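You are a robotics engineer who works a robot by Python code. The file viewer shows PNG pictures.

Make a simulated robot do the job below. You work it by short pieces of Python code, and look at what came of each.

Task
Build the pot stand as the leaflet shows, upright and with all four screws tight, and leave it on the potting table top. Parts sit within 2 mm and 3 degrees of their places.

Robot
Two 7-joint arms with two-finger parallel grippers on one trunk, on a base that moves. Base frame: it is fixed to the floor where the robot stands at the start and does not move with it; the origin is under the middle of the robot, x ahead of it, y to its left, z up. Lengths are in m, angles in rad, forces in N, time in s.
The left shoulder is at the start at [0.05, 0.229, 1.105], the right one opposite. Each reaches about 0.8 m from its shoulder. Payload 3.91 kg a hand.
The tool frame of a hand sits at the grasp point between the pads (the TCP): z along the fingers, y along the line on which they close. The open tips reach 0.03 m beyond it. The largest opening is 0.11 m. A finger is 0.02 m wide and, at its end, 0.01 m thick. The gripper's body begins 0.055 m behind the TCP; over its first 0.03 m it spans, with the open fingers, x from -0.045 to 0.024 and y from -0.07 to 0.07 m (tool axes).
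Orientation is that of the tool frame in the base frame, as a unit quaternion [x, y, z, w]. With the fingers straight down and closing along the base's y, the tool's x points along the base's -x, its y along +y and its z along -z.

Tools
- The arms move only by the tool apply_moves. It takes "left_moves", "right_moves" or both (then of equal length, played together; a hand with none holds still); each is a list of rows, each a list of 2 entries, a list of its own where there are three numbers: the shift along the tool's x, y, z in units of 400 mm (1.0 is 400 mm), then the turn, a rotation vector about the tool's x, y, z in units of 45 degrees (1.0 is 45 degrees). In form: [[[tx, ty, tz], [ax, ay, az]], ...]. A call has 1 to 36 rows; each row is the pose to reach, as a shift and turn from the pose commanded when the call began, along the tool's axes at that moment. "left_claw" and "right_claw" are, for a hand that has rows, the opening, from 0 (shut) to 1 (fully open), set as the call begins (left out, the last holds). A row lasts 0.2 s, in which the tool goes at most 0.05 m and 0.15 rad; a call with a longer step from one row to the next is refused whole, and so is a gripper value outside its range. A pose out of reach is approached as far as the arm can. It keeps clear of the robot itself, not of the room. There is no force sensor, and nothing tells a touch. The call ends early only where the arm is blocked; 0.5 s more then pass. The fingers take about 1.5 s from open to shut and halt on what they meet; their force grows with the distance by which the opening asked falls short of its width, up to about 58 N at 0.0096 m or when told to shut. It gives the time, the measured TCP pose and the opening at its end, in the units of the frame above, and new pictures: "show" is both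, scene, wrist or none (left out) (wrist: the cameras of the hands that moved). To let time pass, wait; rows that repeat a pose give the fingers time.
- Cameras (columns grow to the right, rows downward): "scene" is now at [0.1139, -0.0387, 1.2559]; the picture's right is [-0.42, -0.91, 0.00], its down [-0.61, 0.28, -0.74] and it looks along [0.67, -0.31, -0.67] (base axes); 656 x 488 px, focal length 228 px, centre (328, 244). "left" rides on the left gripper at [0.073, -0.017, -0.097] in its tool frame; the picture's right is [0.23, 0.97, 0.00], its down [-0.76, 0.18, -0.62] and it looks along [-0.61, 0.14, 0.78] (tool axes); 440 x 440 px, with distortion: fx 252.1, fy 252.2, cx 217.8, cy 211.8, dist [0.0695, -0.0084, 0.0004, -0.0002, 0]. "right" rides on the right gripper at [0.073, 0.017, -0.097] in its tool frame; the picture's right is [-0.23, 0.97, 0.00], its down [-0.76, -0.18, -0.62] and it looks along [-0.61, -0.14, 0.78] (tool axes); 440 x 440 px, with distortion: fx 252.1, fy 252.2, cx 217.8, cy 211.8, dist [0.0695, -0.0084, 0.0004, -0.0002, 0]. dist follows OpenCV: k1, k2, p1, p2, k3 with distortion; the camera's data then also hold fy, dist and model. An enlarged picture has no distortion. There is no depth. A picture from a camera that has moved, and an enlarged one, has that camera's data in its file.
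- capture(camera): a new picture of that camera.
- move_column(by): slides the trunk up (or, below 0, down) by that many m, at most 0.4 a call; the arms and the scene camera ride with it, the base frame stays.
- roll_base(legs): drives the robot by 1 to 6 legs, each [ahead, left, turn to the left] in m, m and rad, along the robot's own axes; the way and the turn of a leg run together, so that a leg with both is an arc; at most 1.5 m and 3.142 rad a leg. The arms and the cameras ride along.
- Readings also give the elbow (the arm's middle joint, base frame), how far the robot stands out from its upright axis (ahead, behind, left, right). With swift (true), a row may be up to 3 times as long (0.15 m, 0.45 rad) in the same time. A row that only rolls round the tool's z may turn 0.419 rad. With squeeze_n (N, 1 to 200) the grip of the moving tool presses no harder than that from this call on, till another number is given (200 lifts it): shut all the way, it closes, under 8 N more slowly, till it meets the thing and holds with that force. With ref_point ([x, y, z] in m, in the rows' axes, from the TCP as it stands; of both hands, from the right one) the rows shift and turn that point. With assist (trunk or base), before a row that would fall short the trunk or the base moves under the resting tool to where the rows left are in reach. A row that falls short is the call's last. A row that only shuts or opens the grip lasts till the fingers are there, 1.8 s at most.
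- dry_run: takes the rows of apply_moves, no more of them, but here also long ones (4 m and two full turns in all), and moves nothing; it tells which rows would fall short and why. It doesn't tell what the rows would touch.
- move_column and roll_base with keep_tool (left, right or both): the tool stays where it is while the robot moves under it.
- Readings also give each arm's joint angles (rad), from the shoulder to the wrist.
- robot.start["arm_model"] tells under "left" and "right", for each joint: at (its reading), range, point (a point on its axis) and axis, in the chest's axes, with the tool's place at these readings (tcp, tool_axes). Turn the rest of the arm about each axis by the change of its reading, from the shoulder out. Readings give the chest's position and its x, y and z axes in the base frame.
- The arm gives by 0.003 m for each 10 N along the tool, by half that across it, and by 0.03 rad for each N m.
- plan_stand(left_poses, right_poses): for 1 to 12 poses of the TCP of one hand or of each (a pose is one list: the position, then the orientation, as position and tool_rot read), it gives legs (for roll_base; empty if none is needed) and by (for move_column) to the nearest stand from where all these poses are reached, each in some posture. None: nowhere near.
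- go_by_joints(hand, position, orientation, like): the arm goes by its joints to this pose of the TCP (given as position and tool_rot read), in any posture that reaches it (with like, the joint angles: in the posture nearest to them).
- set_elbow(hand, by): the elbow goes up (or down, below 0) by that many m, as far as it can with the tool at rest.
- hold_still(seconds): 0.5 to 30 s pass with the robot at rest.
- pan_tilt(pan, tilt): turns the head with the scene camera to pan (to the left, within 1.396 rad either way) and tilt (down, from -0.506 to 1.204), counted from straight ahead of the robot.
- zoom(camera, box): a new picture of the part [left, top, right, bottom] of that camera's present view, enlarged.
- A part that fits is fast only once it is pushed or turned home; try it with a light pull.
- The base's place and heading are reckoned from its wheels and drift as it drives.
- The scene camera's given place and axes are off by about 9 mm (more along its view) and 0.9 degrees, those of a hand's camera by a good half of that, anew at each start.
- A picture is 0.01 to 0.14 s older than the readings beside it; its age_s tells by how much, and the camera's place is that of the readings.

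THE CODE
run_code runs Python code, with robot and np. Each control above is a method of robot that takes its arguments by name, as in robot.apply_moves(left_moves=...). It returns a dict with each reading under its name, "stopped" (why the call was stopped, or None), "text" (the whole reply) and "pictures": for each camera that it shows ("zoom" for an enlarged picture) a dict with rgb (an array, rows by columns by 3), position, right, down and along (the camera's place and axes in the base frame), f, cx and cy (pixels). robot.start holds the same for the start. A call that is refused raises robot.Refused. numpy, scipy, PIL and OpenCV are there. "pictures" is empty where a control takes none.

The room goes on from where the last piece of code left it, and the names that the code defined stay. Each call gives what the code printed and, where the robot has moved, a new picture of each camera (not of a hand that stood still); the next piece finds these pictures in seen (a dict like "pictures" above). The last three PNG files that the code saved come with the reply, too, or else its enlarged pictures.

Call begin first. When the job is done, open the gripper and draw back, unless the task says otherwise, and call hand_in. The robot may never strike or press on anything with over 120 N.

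Request:
begin()

```text
The code runs in /workdir/runs/start0.
time: 0.0
left_position: [0.4762, 0.1123, 1.0193]
left_tool_rot: [0.0, 1.0, -0.001, -0.001]
left_grip_width: 0.1098
left_joint angles: [1.838, 0.522, -1.607, 1.597, -1.337, 1.662, -2.059]
left_elbow: [0.3213, 0.3642, 1.1771]
right_position: [0.3502, -0.2256, 0.983]
right_tool_rot: [0.0, 1.0, 0.0, 0.0]
right_grip_width: 0.1101
right_joint angles: [1.264, 0.976, -0.958, 2.217, -1.494, 1.957, -1.939]
right_elbow: [0.2294, -0.4751, 1.0561]
trunk travel left (down, up): [-0.325, 0.178]
robot x, y, heading: [0.0003, 0.001, 0.003]
stands out: [0.522, 0.295, 0.427, 0.545]
chest position: [0.0009, -0.0007, 1.1056]
chest axes: [[1.0, 0.0, 0.0], [0.0, 1.0, 0.0], [0.0, 0.0, 1.0]]
head pan, tilt: [-0.429, 0.735]
at 0 s; pictures: scene, right, left
```

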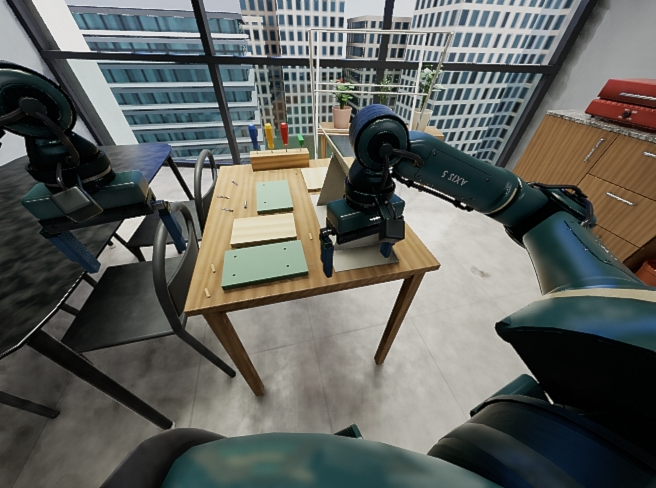

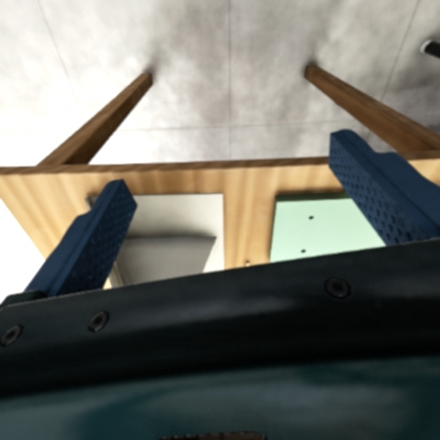

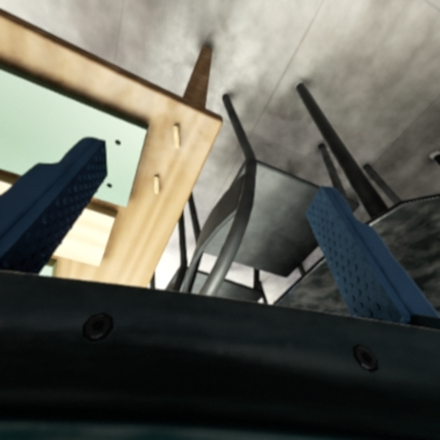

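```python
print(robot.start.keys())
print(robot.start['arm_model'])
print({k:v for k,v in robot.start['pictures']['scene'].items() if k!='rgb'})
r=robot.zoom(camera='scene',box=[180,110,450,320])
print(r['text'])
r=robot.zoom(camera='scene',box=[200,110,340,220])
r=robot.zoom(camera='scene',box=[190,200,340,320])
```

```text
dict_keys(['stopped', 'text', 'time', 'left_position', 'left_tool_rot', 'left_grip_width', 'left_joint angles', 'left_elbow', 'right_position', 'right_tool_rot', 'right_grip_width', 'right_joint angles', 'right_elbow', 'trunk travel left (down, up)', 'robot x, y, heading', 'stands out', 'chest position', 'chest axes', 'head pan, tilt', 'pictures', 'arm_model'])
{'left': {'at': [1.83783, 0.52116, -1.60727, 1.59663, -1.3364, 1.66086, -2.05914], 'range': [[-1.15192, 2.96706], [-0.40143, 2.56563], [-2.56563, 2.56563], [0.03491, 2.51327], [-2.86234, 2.86234], [-2.00713, 2.00713], [-3.00197, 3.00197]], 'point': [[0.05, 0.1646, 0.0], [0.05, 0.229, 0.0], [0.1278, 0.2753, 0.0213], [0.3191, 0.366, 0.0729], [0.381, 0.2911, 0.0862], [0.4764, 0.1118, 0.1046], [0.4764, 0.1117, 0.0496]], 'axis': [[0.0, -1.0, 0.0], [-0.2639, 0.0, 0.9645], [-0.8365, -0.4979, -0.2289], [0.2462, 0.0316, -0.9687], [-0.4678, 0.8792, -0.0902], [0.8828, 0.4697, -0.0001], [-0.0001, 0.0003, 1.0]], 'slides': [False, False, False, False, False, False, False], 'tcp': [0.4764, 0.1117, -0.0854], 'tool_axes': [[-1.0, -0.0005, -0.0001], [-0.0005, 1.0, -0.0003], [0.0001, -0.0003, -1.0]]}, 'right': {'at': [1.26432, 0.97546, -0.95836, 2.2157, -1.49348, 1.95669, -1.93854], 'range': [[-1.15192, 2.96706], [-0.40143, 2.56563], [-2.56563, 2.56563], [0.03491, 2.51327], [-2.86234, 2.86234], [-2.00713, 2.00713], [-3.00197, 3.00197]], 'point': [[0.05, -0.1646, 0.0], [0.05, -0.229, 0.0], [0.0997, -0.306, -0.0157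], [0.2321, -0.4765, -0.0456], [0.2825, -0.4012, -0.008], [0.3505, -0.2249, 0.0688], [0.3505, -0.2249, 0.0138]], 'axis': [[0.0, -1.0, 0.0], [-0.3016, 0.0, -0.9534], [0.5347, -0.8279, -0.1692], [-0.207, -0.3224, 0.9237], [0.3333, 0.8644, 0.3764], [-0.9331, 0.3597, 0.0], [0.0, 0.0, -1.0]], 'slides': [False, False, False, False, False, False, False], 'tcp': [0.3505, -0.2249, -0.1212], 'tool_axes': [[-1.0, 0.0002, 0.0], [0.0002, 1.0, 0.0], [0.0, 0.0, -1.0]]}}
{'position': array([ 0.1139, -0.0387,  1.2559]), 'right': array([-0.4155, -0.9096,  0.    ]), 'down': array([-0.6101,  0.2787, -0.7417]), 'along': array([ 0.6746, -0.3082, -0.6707]), 'f': 227.5, 'cx': 328.0, 'cy': 244.0, 'age_s': 0.015}
2.32 times; it has an f, cx and cy of its own
at 0 s; pictures: 002_zoom.png, 003_zoom.png, 004_zoom.png
```

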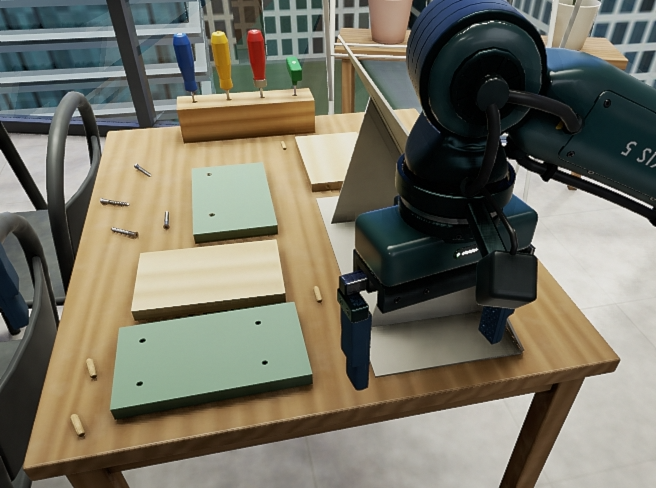

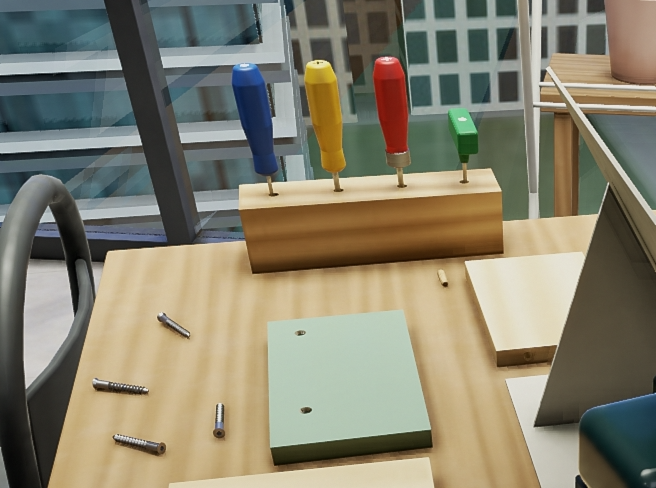

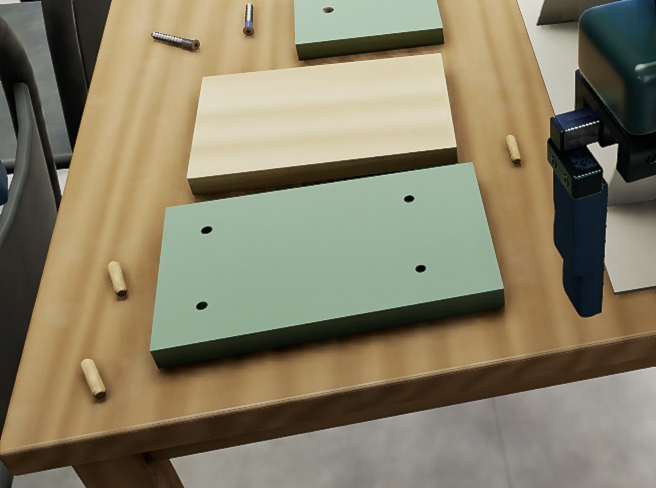

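```python
import numpy as np, cv2, time
from scipy.spatial.transform import Rotation as Rot, Slerp
from PIL import Image
np.set_printoptions(precision=4,suppress=True,linewidth=150)
S={'last':robot.start}
def upd(r):
    if 'left_position' in r: S['last']=r
    return r
def pose(h):
    r=S['last']; return np.array(r[h+'_position']), Rot.from_quat(r[h+'_tool_rot'])
print(robot.start['text'])
r=robot.hold_still(seconds=0.5); print(r.keys()); print(r['text'])
r=robot.dry_run(right_moves=[[[0,0,-0.1],[0,0,0]]]); print(r)
```

```text
time: 0.0
left_position: [0.4762, 0.1123, 1.0193]
left_tool_rot: [0.0, 1.0, -0.001, -0.001]
left_grip_width: 0.1098
left_joint angles: [1.838, 0.522, -1.607, 1.597, -1.337, 1.662, -2.059]
left_elbow: [0.3213, 0.3642, 1.1771]
right_position: [0.3502, -0.2256, 0.983]
right_tool_rot: [0.0, 1.0, 0.0, 0.0]
right_grip_width: 0.1101
right_joint angles: [1.264, 0.976, -0.958, 2.217, -1.494, 1.957, -1.939]
right_elbow: [0.2294, -0.4751, 1.0561]
trunk travel left (down, up): [-0.325, 0.178]
robot x, y, heading: [0.0003, 0.001, 0.003]
stands out: [0.522, 0.295, 0.427, 0.545]
chest position: [0.0009, -0.0007, 1.1056]
chest axes: [[1.0, 0.0, 0.0], [0.0, 1.0, 0.0], [0.0, 0.0, 1.0]]
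head pan, tilt: [-0.429, 0.735]
dict_keys(['stopped', 'text', 'time', 'left_position', 'left_tool_rot', 'left_grip_width', 'left_joint angles', 'left_elbow', 'right_position', 'right_tool_rot', 'right_grip_width', 'right_joint angles', 'right_elbow', 'trunk travel left (down, up)', 'robot x, y, heading', 'stands out', 'chest position', 'chest axes', 'head pan, tilt', 'pictures'])
time: 0.5
left_position: [0.4762, 0.1122, 1.0193]
left_tool_rot: [0.0, 1.0, -0.001, -0.001]
left_grip_width: 0.1098
left_joint angles: [1.838, 0.522, -1.607, 1.597, -1.337, 1.662, -2.059]
left_elbow: [0.3213, 0.3642, 1.1771]
right_position: [0.3502, -0.2256, 0.983]
right_tool_rot: [0.0, 1.0, 0.0, 0.0]
right_grip_width: 0.1101
right_joint angles: [1.265, 0.976, -0.958, 2.217, -1.494, 1.957, -1.939]
right_elbow: [0.2294, -0.4773, 1.0581]
trunk travel left (down, up): [-0.325, 0.178]
robot x, y, heading: [0.0003, 0.001, 0.003]
stands out: [0.522, 0.295, 0.427, 0.545]
chest position: [0.0009, -0.0007, 1.1056]
chest axes: [[1.0, 0.0, 0.0], [0.0, 1.0, 0.0], [0.0, 0.0, 1.0]]
head pan, tilt: [-0.429, 0.735]
{'stopped': None, 'text': 'every row is in reach', 'every row is in reach': '', 'pictures': {}}
at 1 s; pictures: scene
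```

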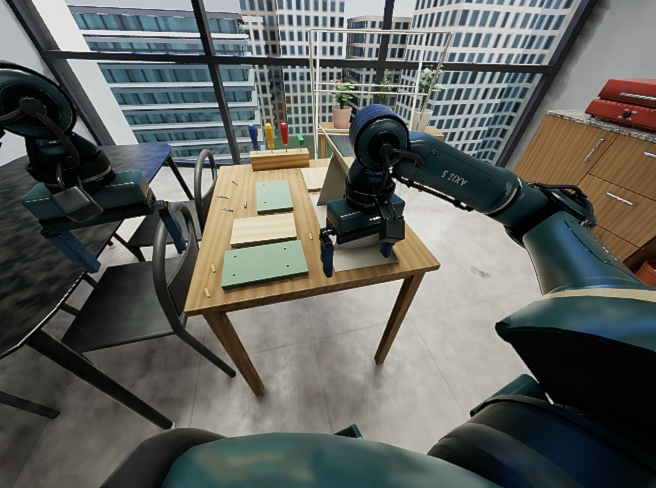

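```python
def ray(pic,uv):
    u,v=uv
    if 'dist' in pic and pic['dist'] is not None:
        K=np.array([[pic['f'],0,pic['cx']],[0,pic.get('fy',pic['f']),pic['cy']],[0,0,1]])
        x,y=cv2.undistortPoints(np.array([[[u,v]]],float),K,np.array(pic['dist'],float))[0,0]
    else:
        x,y=(u-pic['cx'])/pic['f'],(v-pic['cy'])/pic.get('fy',pic['f'])
    d=np.array(pic['along'])+x*np.array(pic['right'])+y*np.array(pic['down'])
    return np.array(pic['position']),d/np.linalg.norm(d)
def onz(pic,uv,z):
    o,d=ray(pic,uv); return o+d*(z-o[2])/d[2]
def proj(pic,P):
    P=np.atleast_2d(P)-np.array(pic['position'])
    c=np.stack([P@pic['right'],P@pic['down'],P@pic['along']],1)
    K=np.array([[pic['f'],0,pic['cx']],[0,pic.get('fy',pic['f']),pic['cy']],[0,0,1]])
    dist=np.array(pic['dist'],float) if pic.get('dist') is not None else np.zeros(5)
    return cv2.projectPoints(c,np.zeros(3),np.zeros(3),K,dist)[0][:,0].squeeze()
def tri(obs):
    A=np.zeros((3,3));b=np.zeros(3);rs=[]
    for pic,uv in obs:
        o,d=ray(pic,uv);M=np.eye(3)-np.outer(d,d);A+=M;b+=M@o;rs.append((o,M))
    P=np.linalg.solve(A,b)
    return P,[round(float(np.linalg.norm(M@(P-o))),4) for o,M in rs]
P0=robot.start['pictures']
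print({k:v for k,v in P0['left'].items() if k!='rgb'})
print(tri([(P0['scene'],(185,312)),(P0['left'],(222,118))]))
print(tri([(P0['scene'],(222,286)),(P0['left'],(148,128))]))
print(tri([(P0['scene'],(308,271)),(P0['right'],(276,200))]))
for uv in [(185,312),(440,265),(221,166),(222,286),(308,271),(301,240),(254,152),(308,149),(335,271),(398,262)]:
    print(uv,onz(P0['scene'],uv,0.75))
```

```text
{'position': array([0.4054, 0.0944, 1.1158]), 'right': array([-0.2287,  0.9735, -0.0014]), 'down': array([0.7603, 0.1795, 0.6243]), 'along': array([ 0.608 ,  0.1417, -0.7812]), 'f': 252.1, 'cx': 217.8, 'cy': 211.8, 'fy': 252.2, 'dist': array([ 0.0695, -0.0084,  0.0004, -0.0002,  0.    ]), 'model': 'radial', 'age_s': 0.02}
(array([0.5011, 0.1301, 0.803 ]), [0.0086, 0.0086])
(array([0.5248, 0.0459, 0.8239]), [0.0073, 0.0073])
(array([ 0.5407, -0.1702,  0.7448]), [0.0027, 0.0027])
(185, 312) [0.541  0.1579 0.75  ]
(440, 265) [ 0.3971 -0.5385  0.75  ]
(221, 166) [ 1.4251 -0.0095  0.75  ]
(222, 286) [0.5872 0.066  0.75  ]
(308, 271) [ 0.5398 -0.1688  0.75  ]
(301, 240) [ 0.679  -0.1965  0.75  ]
(254, 152) [ 1.5555 -0.2093  0.75  ]
(308, 149) [ 1.4676 -0.5217  0.75  ]
(335, 271) [ 0.5069 -0.2408  0.75  ]
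(398, 262) [ 0.4596 -0.4313  0.75  ]
at 1 s; pictures: none, as the robot has not moved
```

```python
def mkrows(p0,R0,way,vmax=0.045,wmax=0.13):
    # way: list of (p,R); returns rows relative to (p0,R0)
    rows=[];pa,Ra=p0,R0
    for pb,Rb in way:
        pb=np.array(pb,float)
        rv=(Ra.inv()*Rb).as_rotvec()
        n=max(1,int(np.ceil(max(np.linalg.norm(pb-pa)/vmax,np.linalg.norm(rv)/wmax)-1e-9)))
        for i in range(1,n+1):
            t=i/n;p=pa+(pb-pa)*t;R=Ra*Rot.from_rotvec(rv*t)
            rows.append((p,R))
        pa,Ra=pb,Rb
    return rows
def rel(p0,R0,rows):
    return [[(R0.inv().apply(p-p0)/0.4).tolist(),((R0.inv()*R).as_rotvec()/(np.pi/4)).tolist()] for p,R in rows]
def brief(r,hs=('left','right')):
    for h in hs:
        print(h,np.array(r[h+'_position']),np.array(r[h+'_tool_rot']),'w',r[h+'_grip_width'],'q',r[h+'_joint angles'])
    if r.get('stopped'): print('STOPPED:',r['stopped'])
def path(h,way,claw=None,vmax=0.045,wmax=0.13,show=None,quiet=False,**kw):
    p0,R0=pose(h)
    rows=mkrows(p0,R0,way,vmax,wmax)
    i=0;r=None
    while i<len(rows):
        # chunk so that turn stays below ~170 deg
        j=i
        while j<len(rows) and j-i<36 and (R0.inv()*rows[j][1]).magnitude()<2.9: j+=1
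        a={h+'_moves':rel(p0,R0,rows[i:j])}
        if claw is not None and i==0: a[h+'_claw']=claw
        if show and j==len(rows): a['show']=show
        r=upd(robot.apply_moves(**a,**kw))
        if r['stopped']: break
        p0,R0=rows[j-1]; i=j
    if not quiet or r['stopped']: brief(r,(h,))
    return r
def goto(h,p=None,R=None,**kw):
    p0,R0=pose(h)
    return path(h,[(p0 if p is None else p, R0 if R is None else R)],**kw)
def dry(h,way):
    p0,R0=pose(h)
    return robot.dry_run(**{h+'_moves':rel(p0,R0,way)})['text']
DOWN=Rot.from_quat([0,1,0,0])
def Rz(a): return Rot.from_euler('z',a,degrees=True)
def save(pic,name,s=1):
    im=Image.fromarray(np.asarray(pic['rgb'] if isinstance(pic,dict) else pic).astype(np.uint8))
    if s!=1: im=im.resize((int(im.width*s),int(im.height*s)),Image.BICUBIC)
    im.save(name)
print(dry('right',[(np.array([0.25,-0.45,1.05]),DOWN)]))
r=goto('right',[0.22,-0.47,1.03])
```

```text
every row is in reach
right [ 0.22   -0.4687  1.0313] [-0.002  1.     0.002  0.001] w 0.1101 q [1.267, 2.053, -0.937, 2.182, -1.239, 1.778, -2.936]
at 2 s; pictures: scene, right
```

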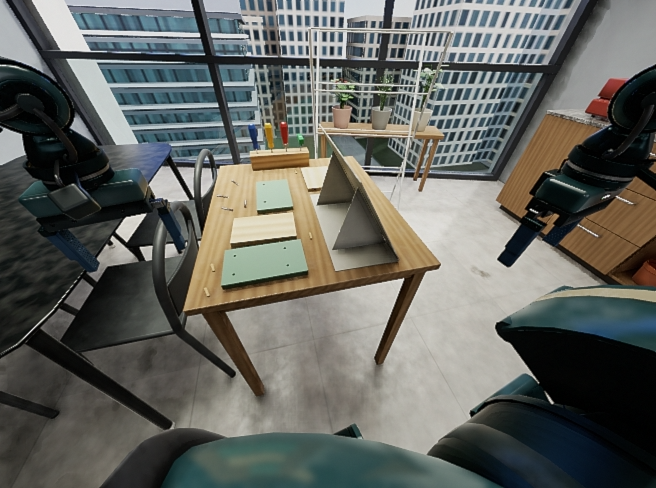

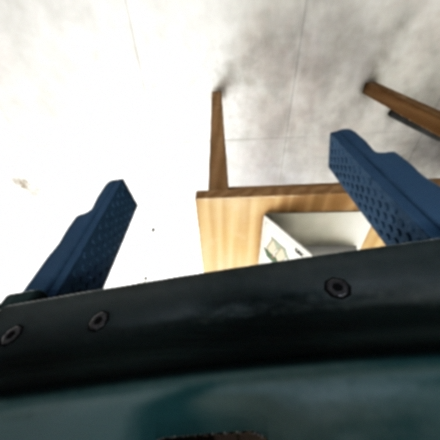

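```python
r=robot.zoom(camera='scene',box=[270,120,450,290]); save(r['pictures']['zoom'],'a.png')
r=upd(robot.pan_tilt(pan=-1.1,tilt=0.6)); save(r['pictures']['scene'],'b.png'); PB=r['pictures']['scene']
r=upd(robot.pan_tilt(pan=0.6,tilt=0.6)); save(r['pictures']['scene'],'c.png'); PC=r['pictures']['scene']
r=upd(robot.pan_tilt(pan=-0.3,tilt=0.6)); PD=r['pictures']['scene']
```

```text
at 8 s; pictures: scene, a.png, b.png, c.png
```

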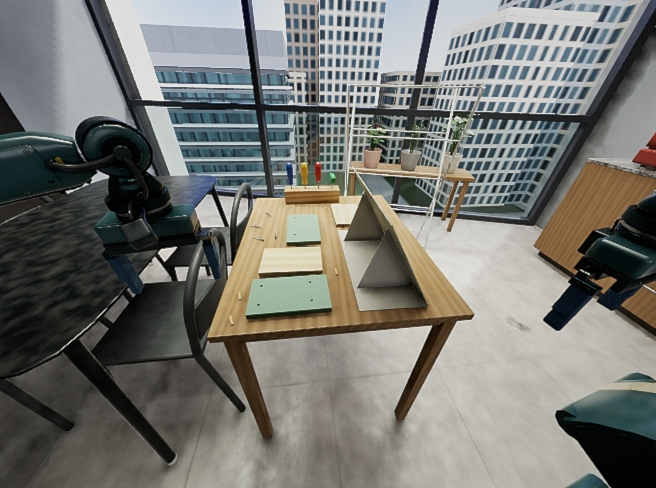

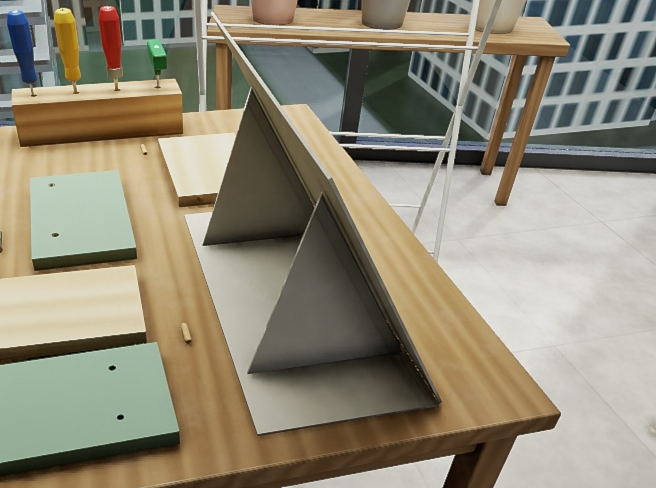

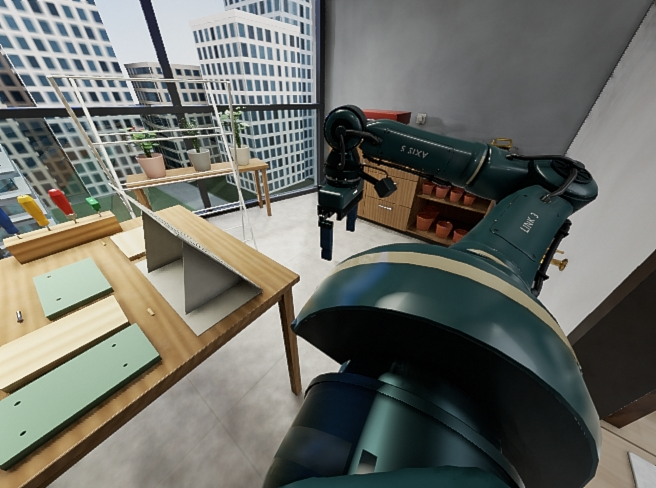

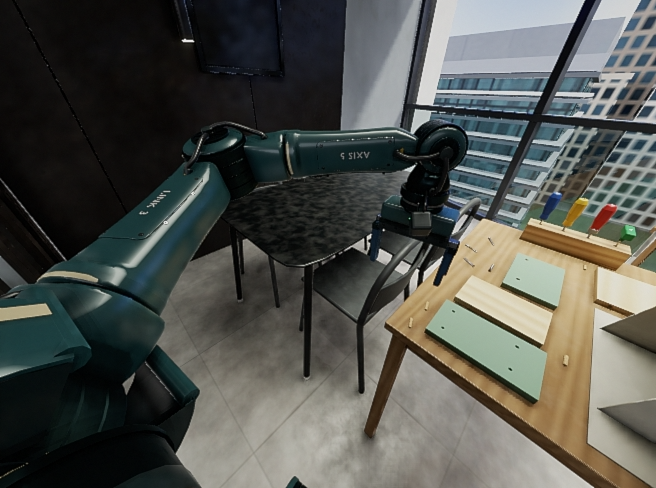

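```python
for n,uv in [('cab',(535,250)),('cab2',(656,335)),('leg',(400,420)),('leg2',(267,437)),('bench',(449,232)),('rack',(425,250)),('chair',(243,410))]:
    print(n,onz(PD,uv,0))
for n,uv in [('cab',(358,220)),('cab2',(450,245)),('rack',(255,247)),('door',(560,390))]:
    print(n,onz(PB,uv,0))
for uv in [(209,340),(474,317),(254,199),(378,192)]: print(onz(PD,uv,0.75))
print(S['last']['text'])
```

```text
cab [ 1.2119 -2.4268  0.    ]
cab2 [ 0.328  -2.2302  0.    ]
leg [ 0.4158 -0.4692  0.    ]
leg2 [0.5352 0.1237 0.    ]
bench [ 1.7252 -1.8822  0.    ]
rack [ 1.5223 -1.4294  0.    ]
chair [0.6731 0.2242 0.    ]
cab [ 0.8269 -2.3412  0.    ]
cab2 [-0.1599 -2.2666  0.    ]
rack [ 1.5205 -1.374   0.    ]
door [-0.7348 -1.1014  0.    ]
[0.5289 0.1543 0.75  ]
[ 0.3881 -0.53    0.75  ]
[1.4    0.0118 0.75  ]
[ 1.2865 -0.7076  0.75  ]
time: 7.5
left_position: [0.4762, 0.1123, 1.0193]
left_tool_rot: [0.0, 1.0, -0.001, -0.001]
left_grip_width: 0.1098
left_joint angles: [1.843, 0.52, -1.604, 1.593, -1.332, 1.665, -2.059]
left_elbow: [0.3161, 0.3638, 1.176]
right_position: [0.2201, -0.4683, 1.0312]
right_tool_rot: [0.0, 1.0, 0.0, 0.0]
right_grip_width: 0.1101
right_joint angles: [1.265, 2.051, -0.935, 2.183, -1.243, 1.78, -2.929]
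right_elbow: [-0.071, -0.5121, 1.1507]
trunk travel left (down, up): [-0.325, 0.178]
robot x, y, heading: [0.0003, 0.001, 0.003]
stands out: [0.522, 0.295, 0.427, 0.573]
chest position: [0.0005, -0.0003, 1.1023]
chest axes: [[1.0, 0.0, 0.0], [0.0, 1.0, 0.0], [0.0, 0.0, 1.0]]
head pan, tilt: [-0.302, 0.6]
at 8 s; pictures: none, as the robot has not moved
```

```python
r=goto('left',[0.28,0.36,1.03])
r=upd(robot.move_column(by=0.12)); print(r['stopped'])
r=upd(robot.pan_tilt(pan=0,tilt=0.65))
r=upd(robot.roll_base(legs=[[-0.05,0,0],[0,-1.2,0],[0,0,1.37],[0.08,-0.55,0]])); print(r['text'])
```

```text
left [0.2811 0.3596 1.0299] [0.    1.    0.    0.002] w 0.1098 q [1.925, 1.585, -1.461, 2.292, -1.257, 1.913, -2.379]
None
time: 30.1
left_position: [-0.0462, -0.7523, 1.1502]
left_tool_rot: [-0.325, 0.946, 0.0, -0.001]
left_grip_width: 0.1098
left_joint angles: [1.936, 1.58, -1.468, 2.286, -1.253, 1.92, -2.377]
left_elbow: [-0.3271, -0.7434, 1.23]
right_position: [0.4153, -1.4413, 1.1513]
right_tool_rot: [-0.325, 0.946, 0.0, -0.001]
right_grip_width: 0.1101
right_joint angles: [1.293, 2.042, -0.956, 2.183, -1.251, 1.791, -2.925]
right_elbow: [0.2189, -1.6532, 1.2657]
trunk travel left (down, up): [-0.443, 0.06]
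robot x, y, heading: [-0.0471, -1.2082, 0.662]
stands out: [0.329, 0.295, 0.601, 0.574]
chest position: [-0.0464, -1.2081, 1.2227]
chest axes: [[0.7878, 0.6159, 0.0], [-0.6159, 0.7878, 0.0], [0.0, 0.0, 1.0]]
head pan, tilt: [-0.002, 0.649]
stopped in leg 3: the robot was blocked (the scanner: something stands in an arm's way); the commanded pose is now the measured one
at 30 s; pictures: scene, right, left
```

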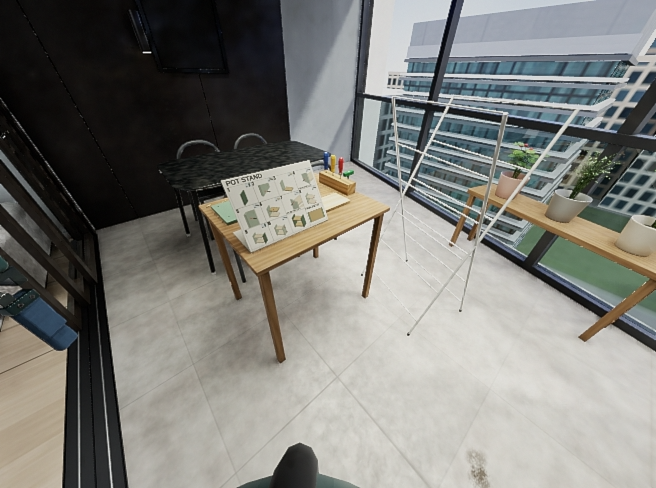

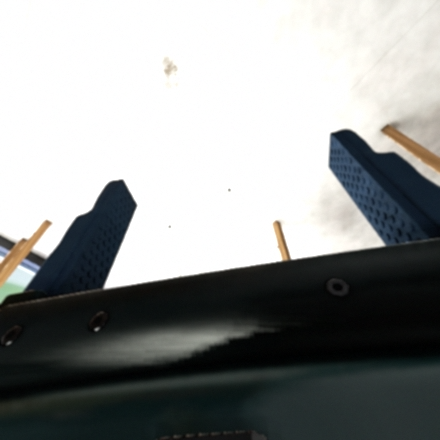

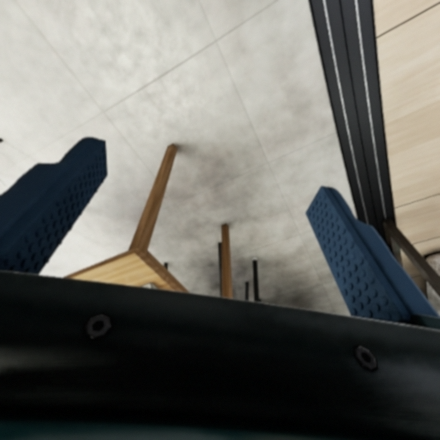

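```python
P=seen['scene']
for n,uv in [('track',(97,232)),('track2',(122,470)),('track3',(70,470)),('rack',(409,334)),('rack2',(461,310)),('rack3',(363,274)),('rack4',(407,260)),('leg',(282,360)),('leg',(365,296)),('bench',(582,338))]:
    print(n,onz(P,uv,0))
r=robot.zoom(camera='scene',box=[210,150,345,260])
```

```text
track [0.1236 2.085  0.    ]
track2 [-0.346  -0.3048  0.    ]
track3 [-0.4851 -0.1263  0.    ]
rack [ 1.0415 -1.0383  0.    ]
rack2 [ 1.4564 -1.2621  0.    ]
rack3 [ 1.3368 -0.5095  0.    ]
rack4 [ 1.742  -0.7346  0.    ]
leg [ 0.4087 -0.5028 -0.    ]
leg [ 1.1397 -0.6456  0.    ]
bench [ 1.7061 -1.9369  0.    ]
at 30 s; pictures: 021_zoom.png
```

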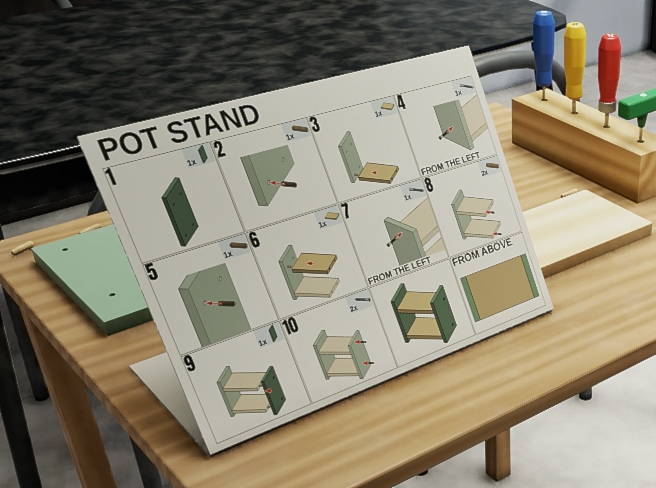

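```python
r=upd(robot.roll_base(legs=[[0.38,-0.16,0]])); print(r['stopped'], r['robot x, y, heading'], r['stands out'])
r=upd(robot.pan_tilt(pan=0.5,tilt=0.65))
P=r['pictures']['scene']
CAMOFF={'left':np.array([0.073,-0.017,-0.097]),'right':np.array([0.073,0.017,-0.097])}
def frame(z,xhint):
    z=np.array(z,float);z/=np.linalg.norm(z);x=np.array(xhint,float);x-=z*(x@z);x/=np.linalg.norm(x)
    return Rot.from_matrix(np.stack([x,np.cross(z,x),z],1))
def tooldown(yaw,tilt=0):
    # fingers down, camera side toward the robot at yaw 0; tilt>0 swings the fingers forward
    return Rz(yaw)*Rot.from_euler('y',-tilt,degrees=True)*DOWN
R=tooldown(70,38); C=np.array([0.58,-0.80,1.10]); p=C-R.apply(CAMOFF['left'])
print(p,R.apply([0,0,1]))
print(dry('left',[(p,R)]))
```

```text
None [0.3494, -1.102, 0.663] [0.328, 0.295, 0.602, 0.574]
[ 0.6041 -0.684   1.0685] [ 0.2106  0.5785 -0.788 ]
every row is in reach
at 34 s; pictures: scene, right, left
```

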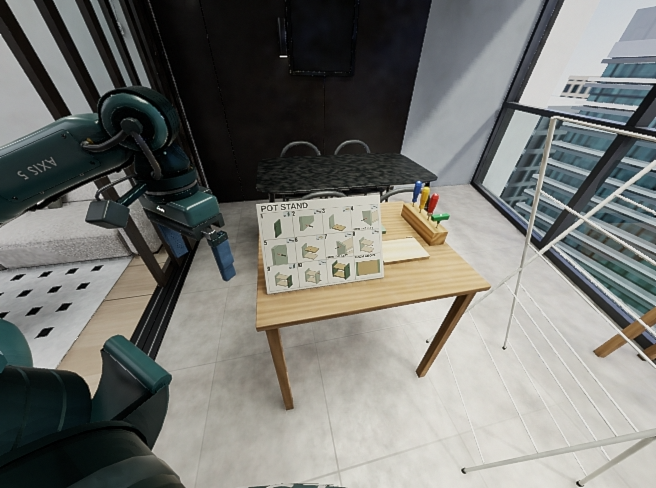

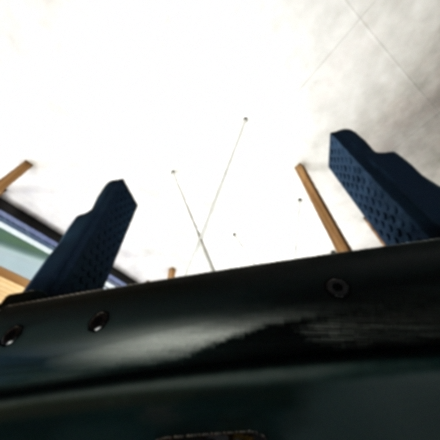

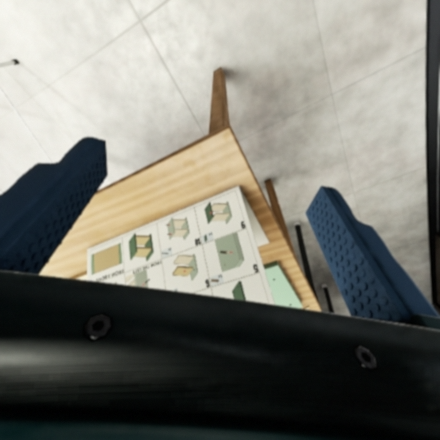

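```python
r=goto('left',p,R,show='wrist')
r=robot.zoom(camera='scene',box=[250,190,392,298])
```

```text
left [ 0.6054 -0.6805  1.0697] [-0.543  0.774  0.188  0.268] w 0.1098 q [1.686, 0.668, -1.71, 2.133, -2.135, 1.754, -1.148]
at 36 s; pictures: scene, left, 027_zoom.png
```

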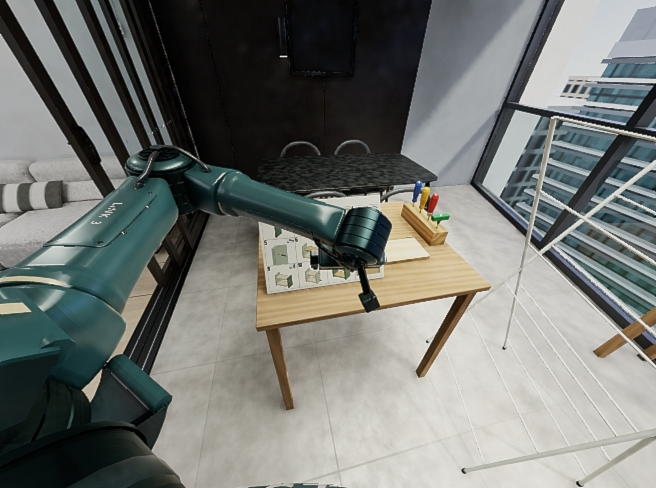

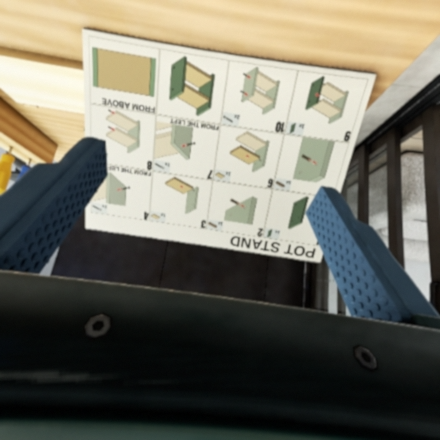

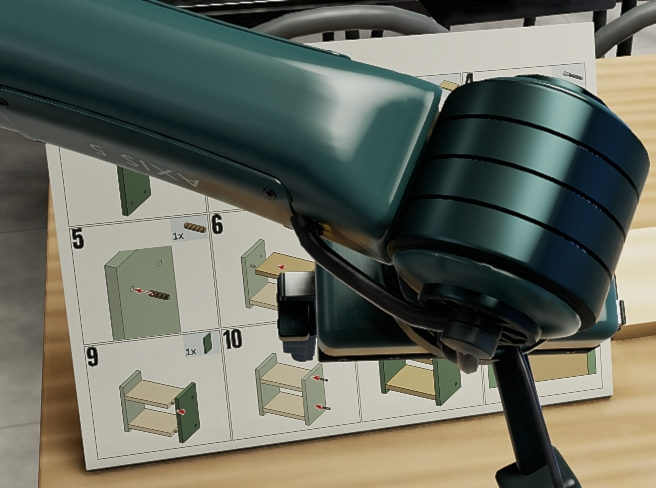

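```python
def zm(cam,c,half):
    return robot.zoom(camera=cam,box=[c[0]-half,c[1]-half,c[0]+half,c[1]+half])['pictures']['zoom']
def tile(ims,n,rot=False):
    ims=[np.asarray(i['rgb'] if isinstance(i,dict) else i) for i in ims]
    if rot: ims=[i[::-1,::-1] for i in ims]
    h=max(i.shape[0] for i in ims);w=max(i.shape[1] for i in ims)
    m=(len(ims)+n-1)//n
    out=np.zeros((m*h,n*w,3),np.uint8)
    for k,i in enumerate(ims): out[k//n*h:k//n*h+i.shape[0],k%n*w:k%n*w+i.shape[1]]=i
    return out
cells=[(296,213),(243,208),(184,199),(122,193),(317,160),(250,152),(183,143),(120,133),(330,100),(258,92),(191,83),(124,72)]
Z=[zm('left',c,40) for c in cells]
for k in range(3): save(tile(Z[4*k:4*k+4],2,True),f'row{k}.png')
```

```text
at 36 s; pictures: row0.png, row1.png, row2.png
```

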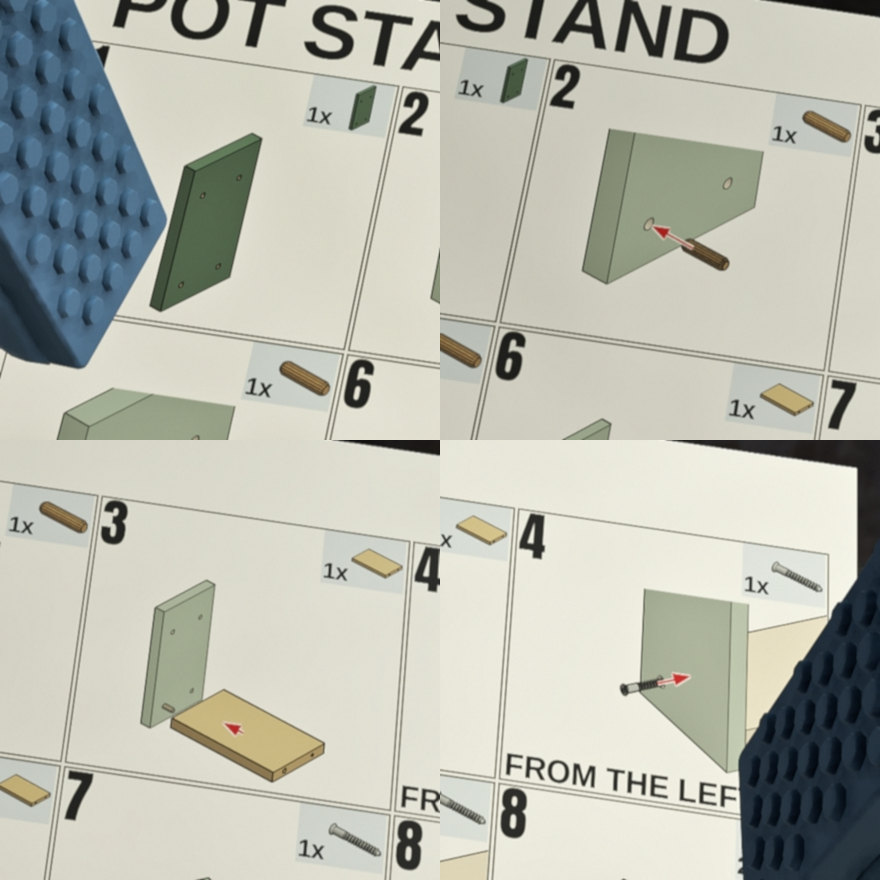

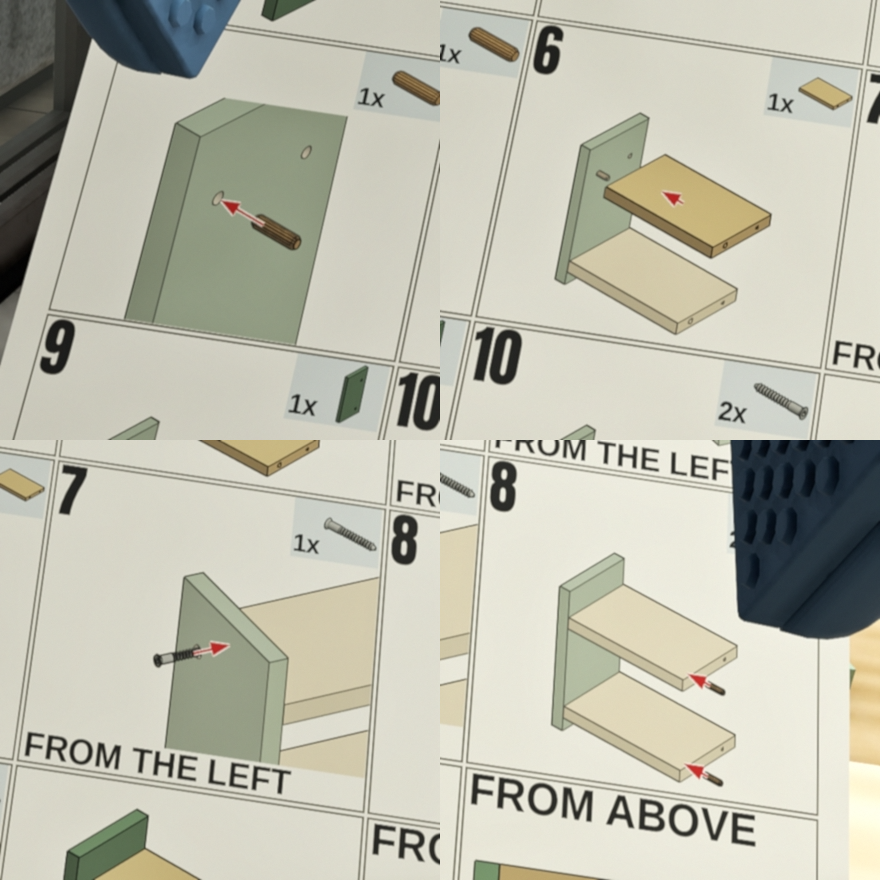

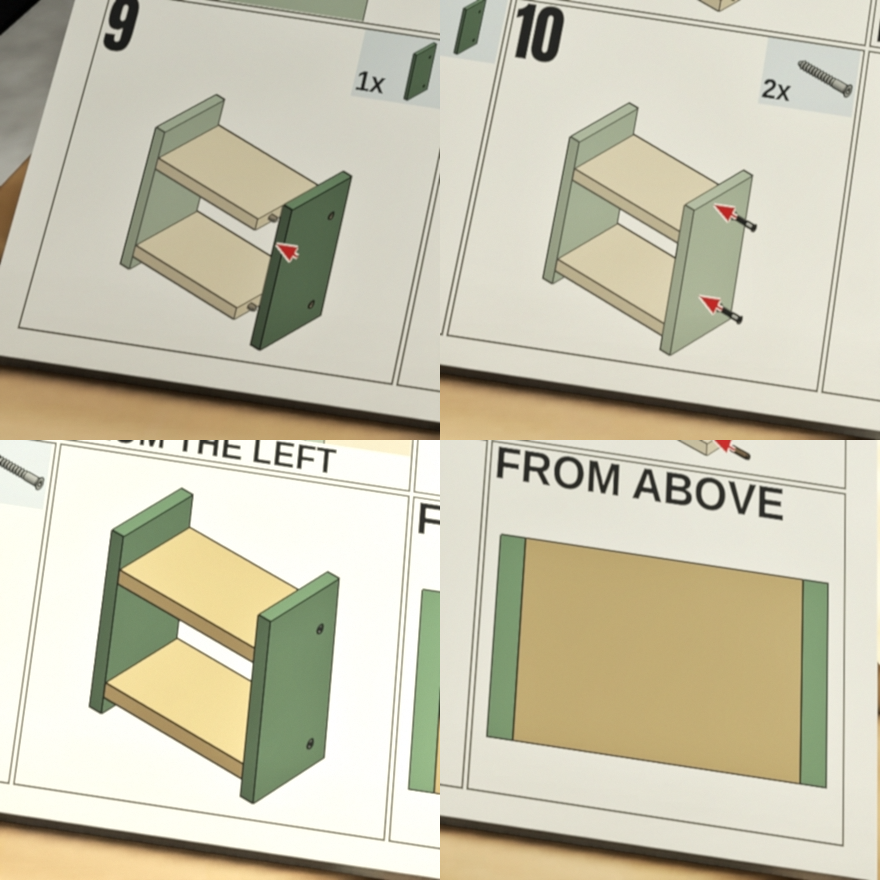

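```python
z1=zm('left',(308,168),36)
z2=zm('left',(224,123),36)
r=robot.zoom(camera='scene',box=[370,175,480,270]); save(r['pictures']['zoom'],'a.png')
R=tooldown(40,20); C=np.array([0.70,-0.72,1.16]); p=C-R.apply(CAMOFF['left'])
print(dry('left',[(p,R)]))
```

```text
every row is in reach
at 36 s; pictures: scene, a.png
```

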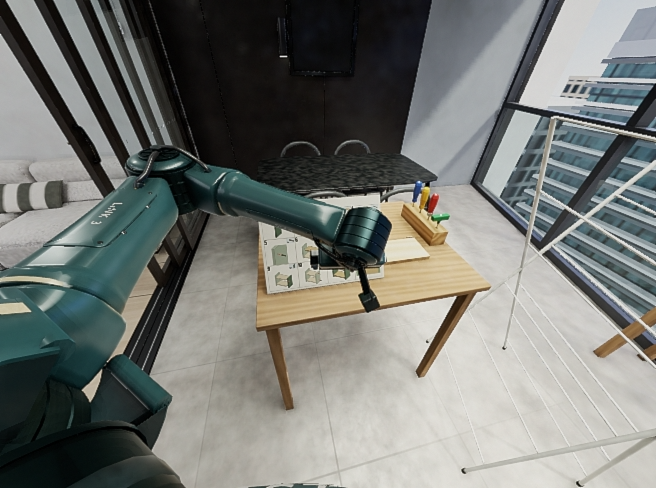

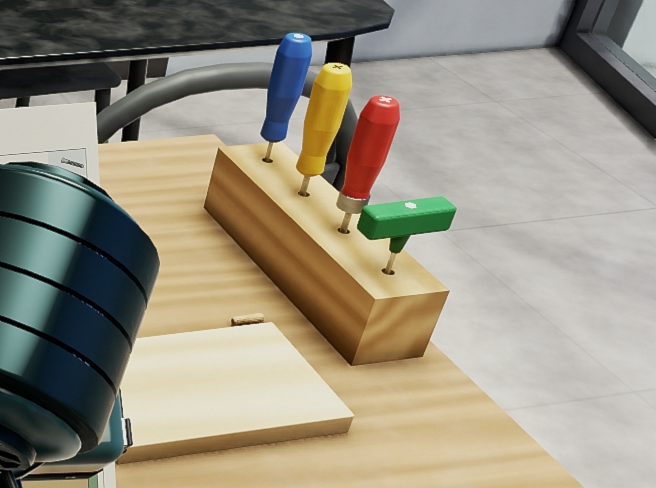

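```python
R=tooldown(45,30); C=np.array([0.76,-0.70,1.18]); p=C-R.apply(CAMOFF['left'])
print(dry('left',[(p,R)]))
r=goto('left',p,R,show='wrist')
```

```text
every row is in reach
left [ 0.8263 -0.6098  1.131 ] [-0.37   0.893  0.097  0.237] w 0.1098 q [1.709, 0.218, -1.573, 0.984, -1.88, 1.342, -2.22]
at 38 s; pictures: scene, left
```

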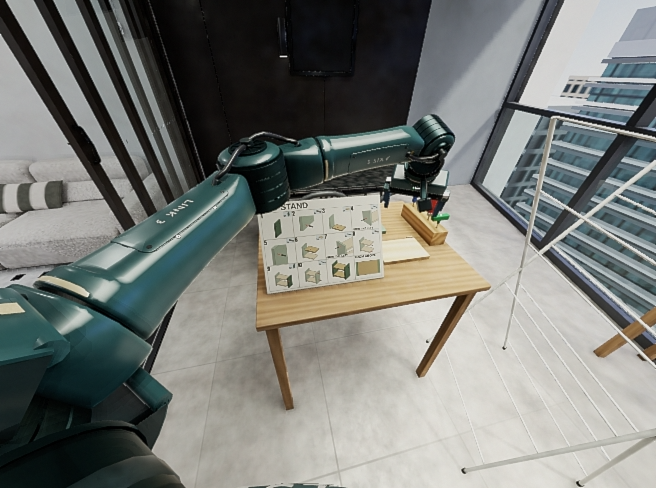

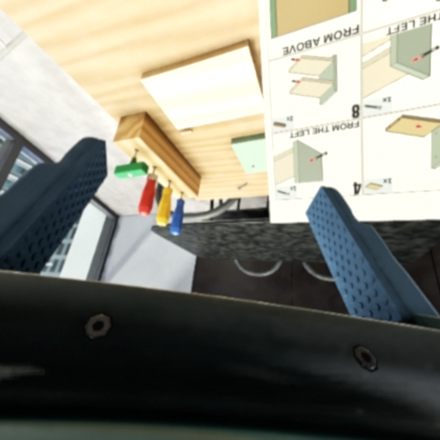

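```python
z1=zm('left',(155,195),42); z2=zm('left',(205,90),70); z3=zm('left',(310,170),45); z4=zm('left',(310,80),50)
save(tile([z1,z2,z3,z4],2,True),'a.png')
r=goto('left',[0.45,-0.70,1.15],tooldown(38,0))
hd=np.degrees(S['last']['robot x, y, heading'][2]); bx=np.array(S['last']['robot x, y, heading'][:2]+[0])
R=tooldown(hd,-25); p=bx+Rz(hd).apply([0.33,-0.25,1.0])
print(dry('right',[(p,R)]))
R2=tooldown(hd+120,0);
print(dry('right',[(p,R2)]))
r=upd(robot.pan_tilt(pan=0,tilt=1.2)); save(r['pictures']['scene'],'b.png'); PE=r['pictures']['scene']
```

```text
left [ 0.4479 -0.7015  1.1491] [-0.324  0.946  0.     0.005] w 0.1098 q [1.798, 1.185, -1.379, 2.267, -1.246, 1.812, -2.014]
every row is in reach
right hand would fall short: row 1 (row 1: joint 6, 7 at its end (1 is at the shoulder); short by 0.244 m and 1.798 rad; another posture of the arm reaches the last pose; with assist the robot looks for a place from which the rows are in reach)
at 41 s; pictures: scene, left, a.png, b.png
```

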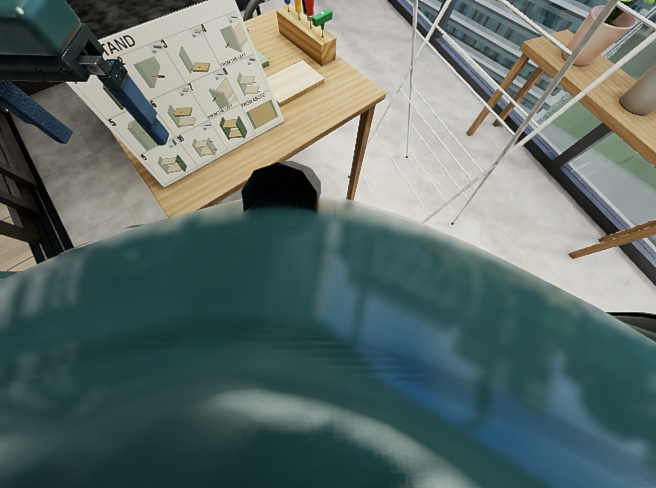

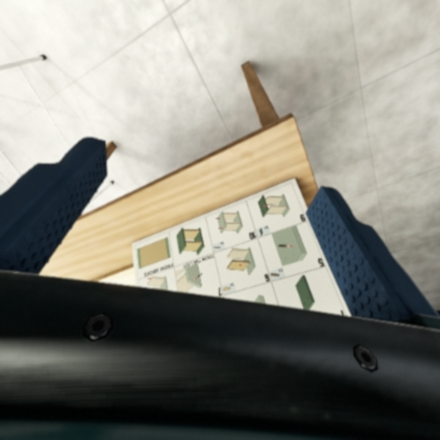

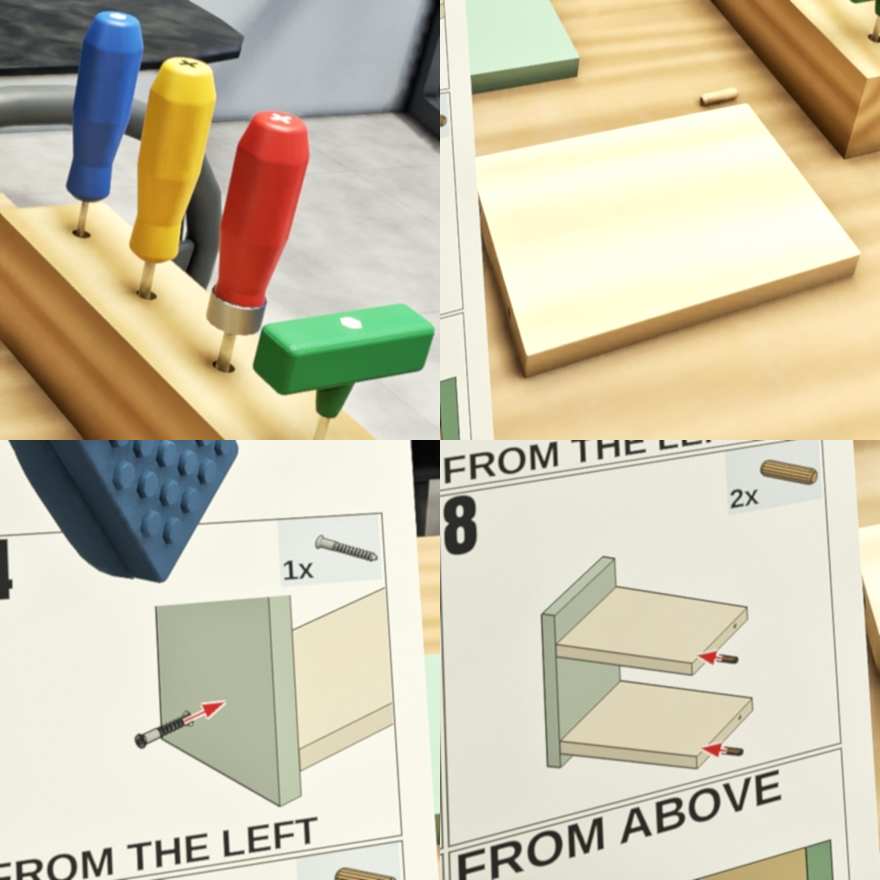

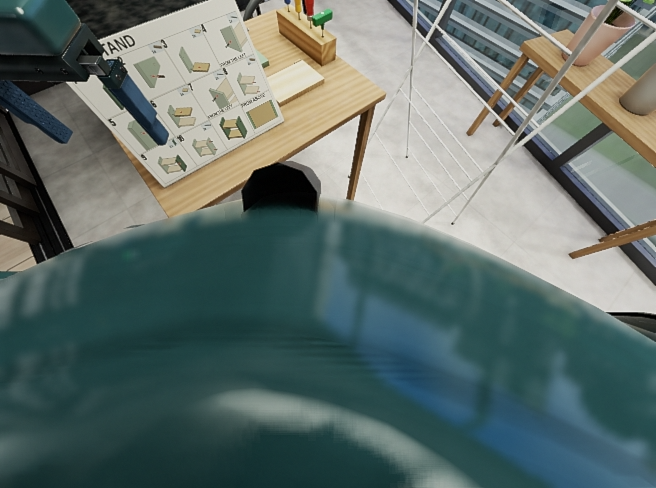

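```python
R=tooldown(hd,-45); p=bx+Rz(hd).apply([0.33,-0.25,1.0])
print(dry('right',[(p,R)]))
r=upd(robot.pan_tilt(pan=0,tilt=0.7))
r=goto('right',p,R,show='wrist')
```

```text
every row is in reach
right [ 0.7638 -1.0954  1.0005] [-0.301  0.874 -0.125 -0.36 ] w 0.1101 q [1.395, 0.904, -1.627, 1.745, -1.114, 1.913, -2.231]
at 44 s; pictures: scene, right
```

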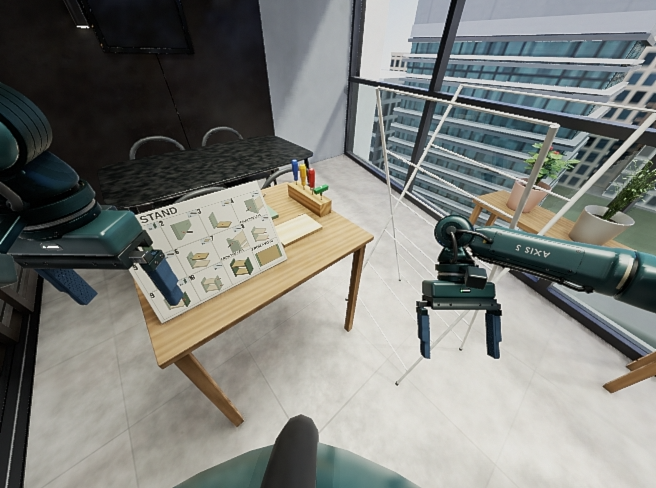

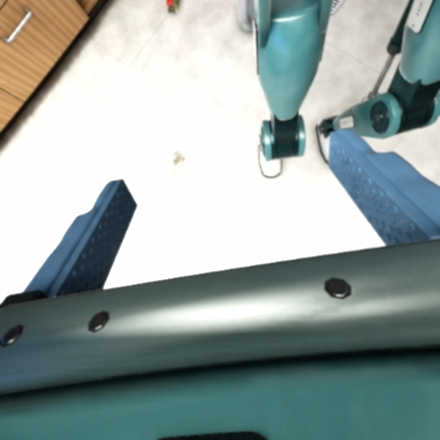

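```python
PF=seen['right']
p0,R0=pose('right'); W=p0-R0.apply([0,0,0.19])+Rz(hd).apply([-0.03,0,0])
R=tooldown(hd+10,-72); p=W+R.apply([0,0,0.19])
print(p,dry('right',[(p,R)]))
r=goto('right',p,R,show='wrist')
print(r['stands out'])
save(r['pictures']['right']['rgb'][::-1,::-1],'a.png',2)
```

```text
[ 0.7248 -1.1657  1.0766] every row is in reach
right [ 0.7239 -1.1666  1.0768] [-0.331  0.738 -0.241 -0.537] w 0.1101 q [1.934, 0.812, -2.354, 1.881, -0.658, 2.007, -2.44]
[0.48, 0.295, 0.571, 0.518]
at 46 s; pictures: scene, right, a.png
```

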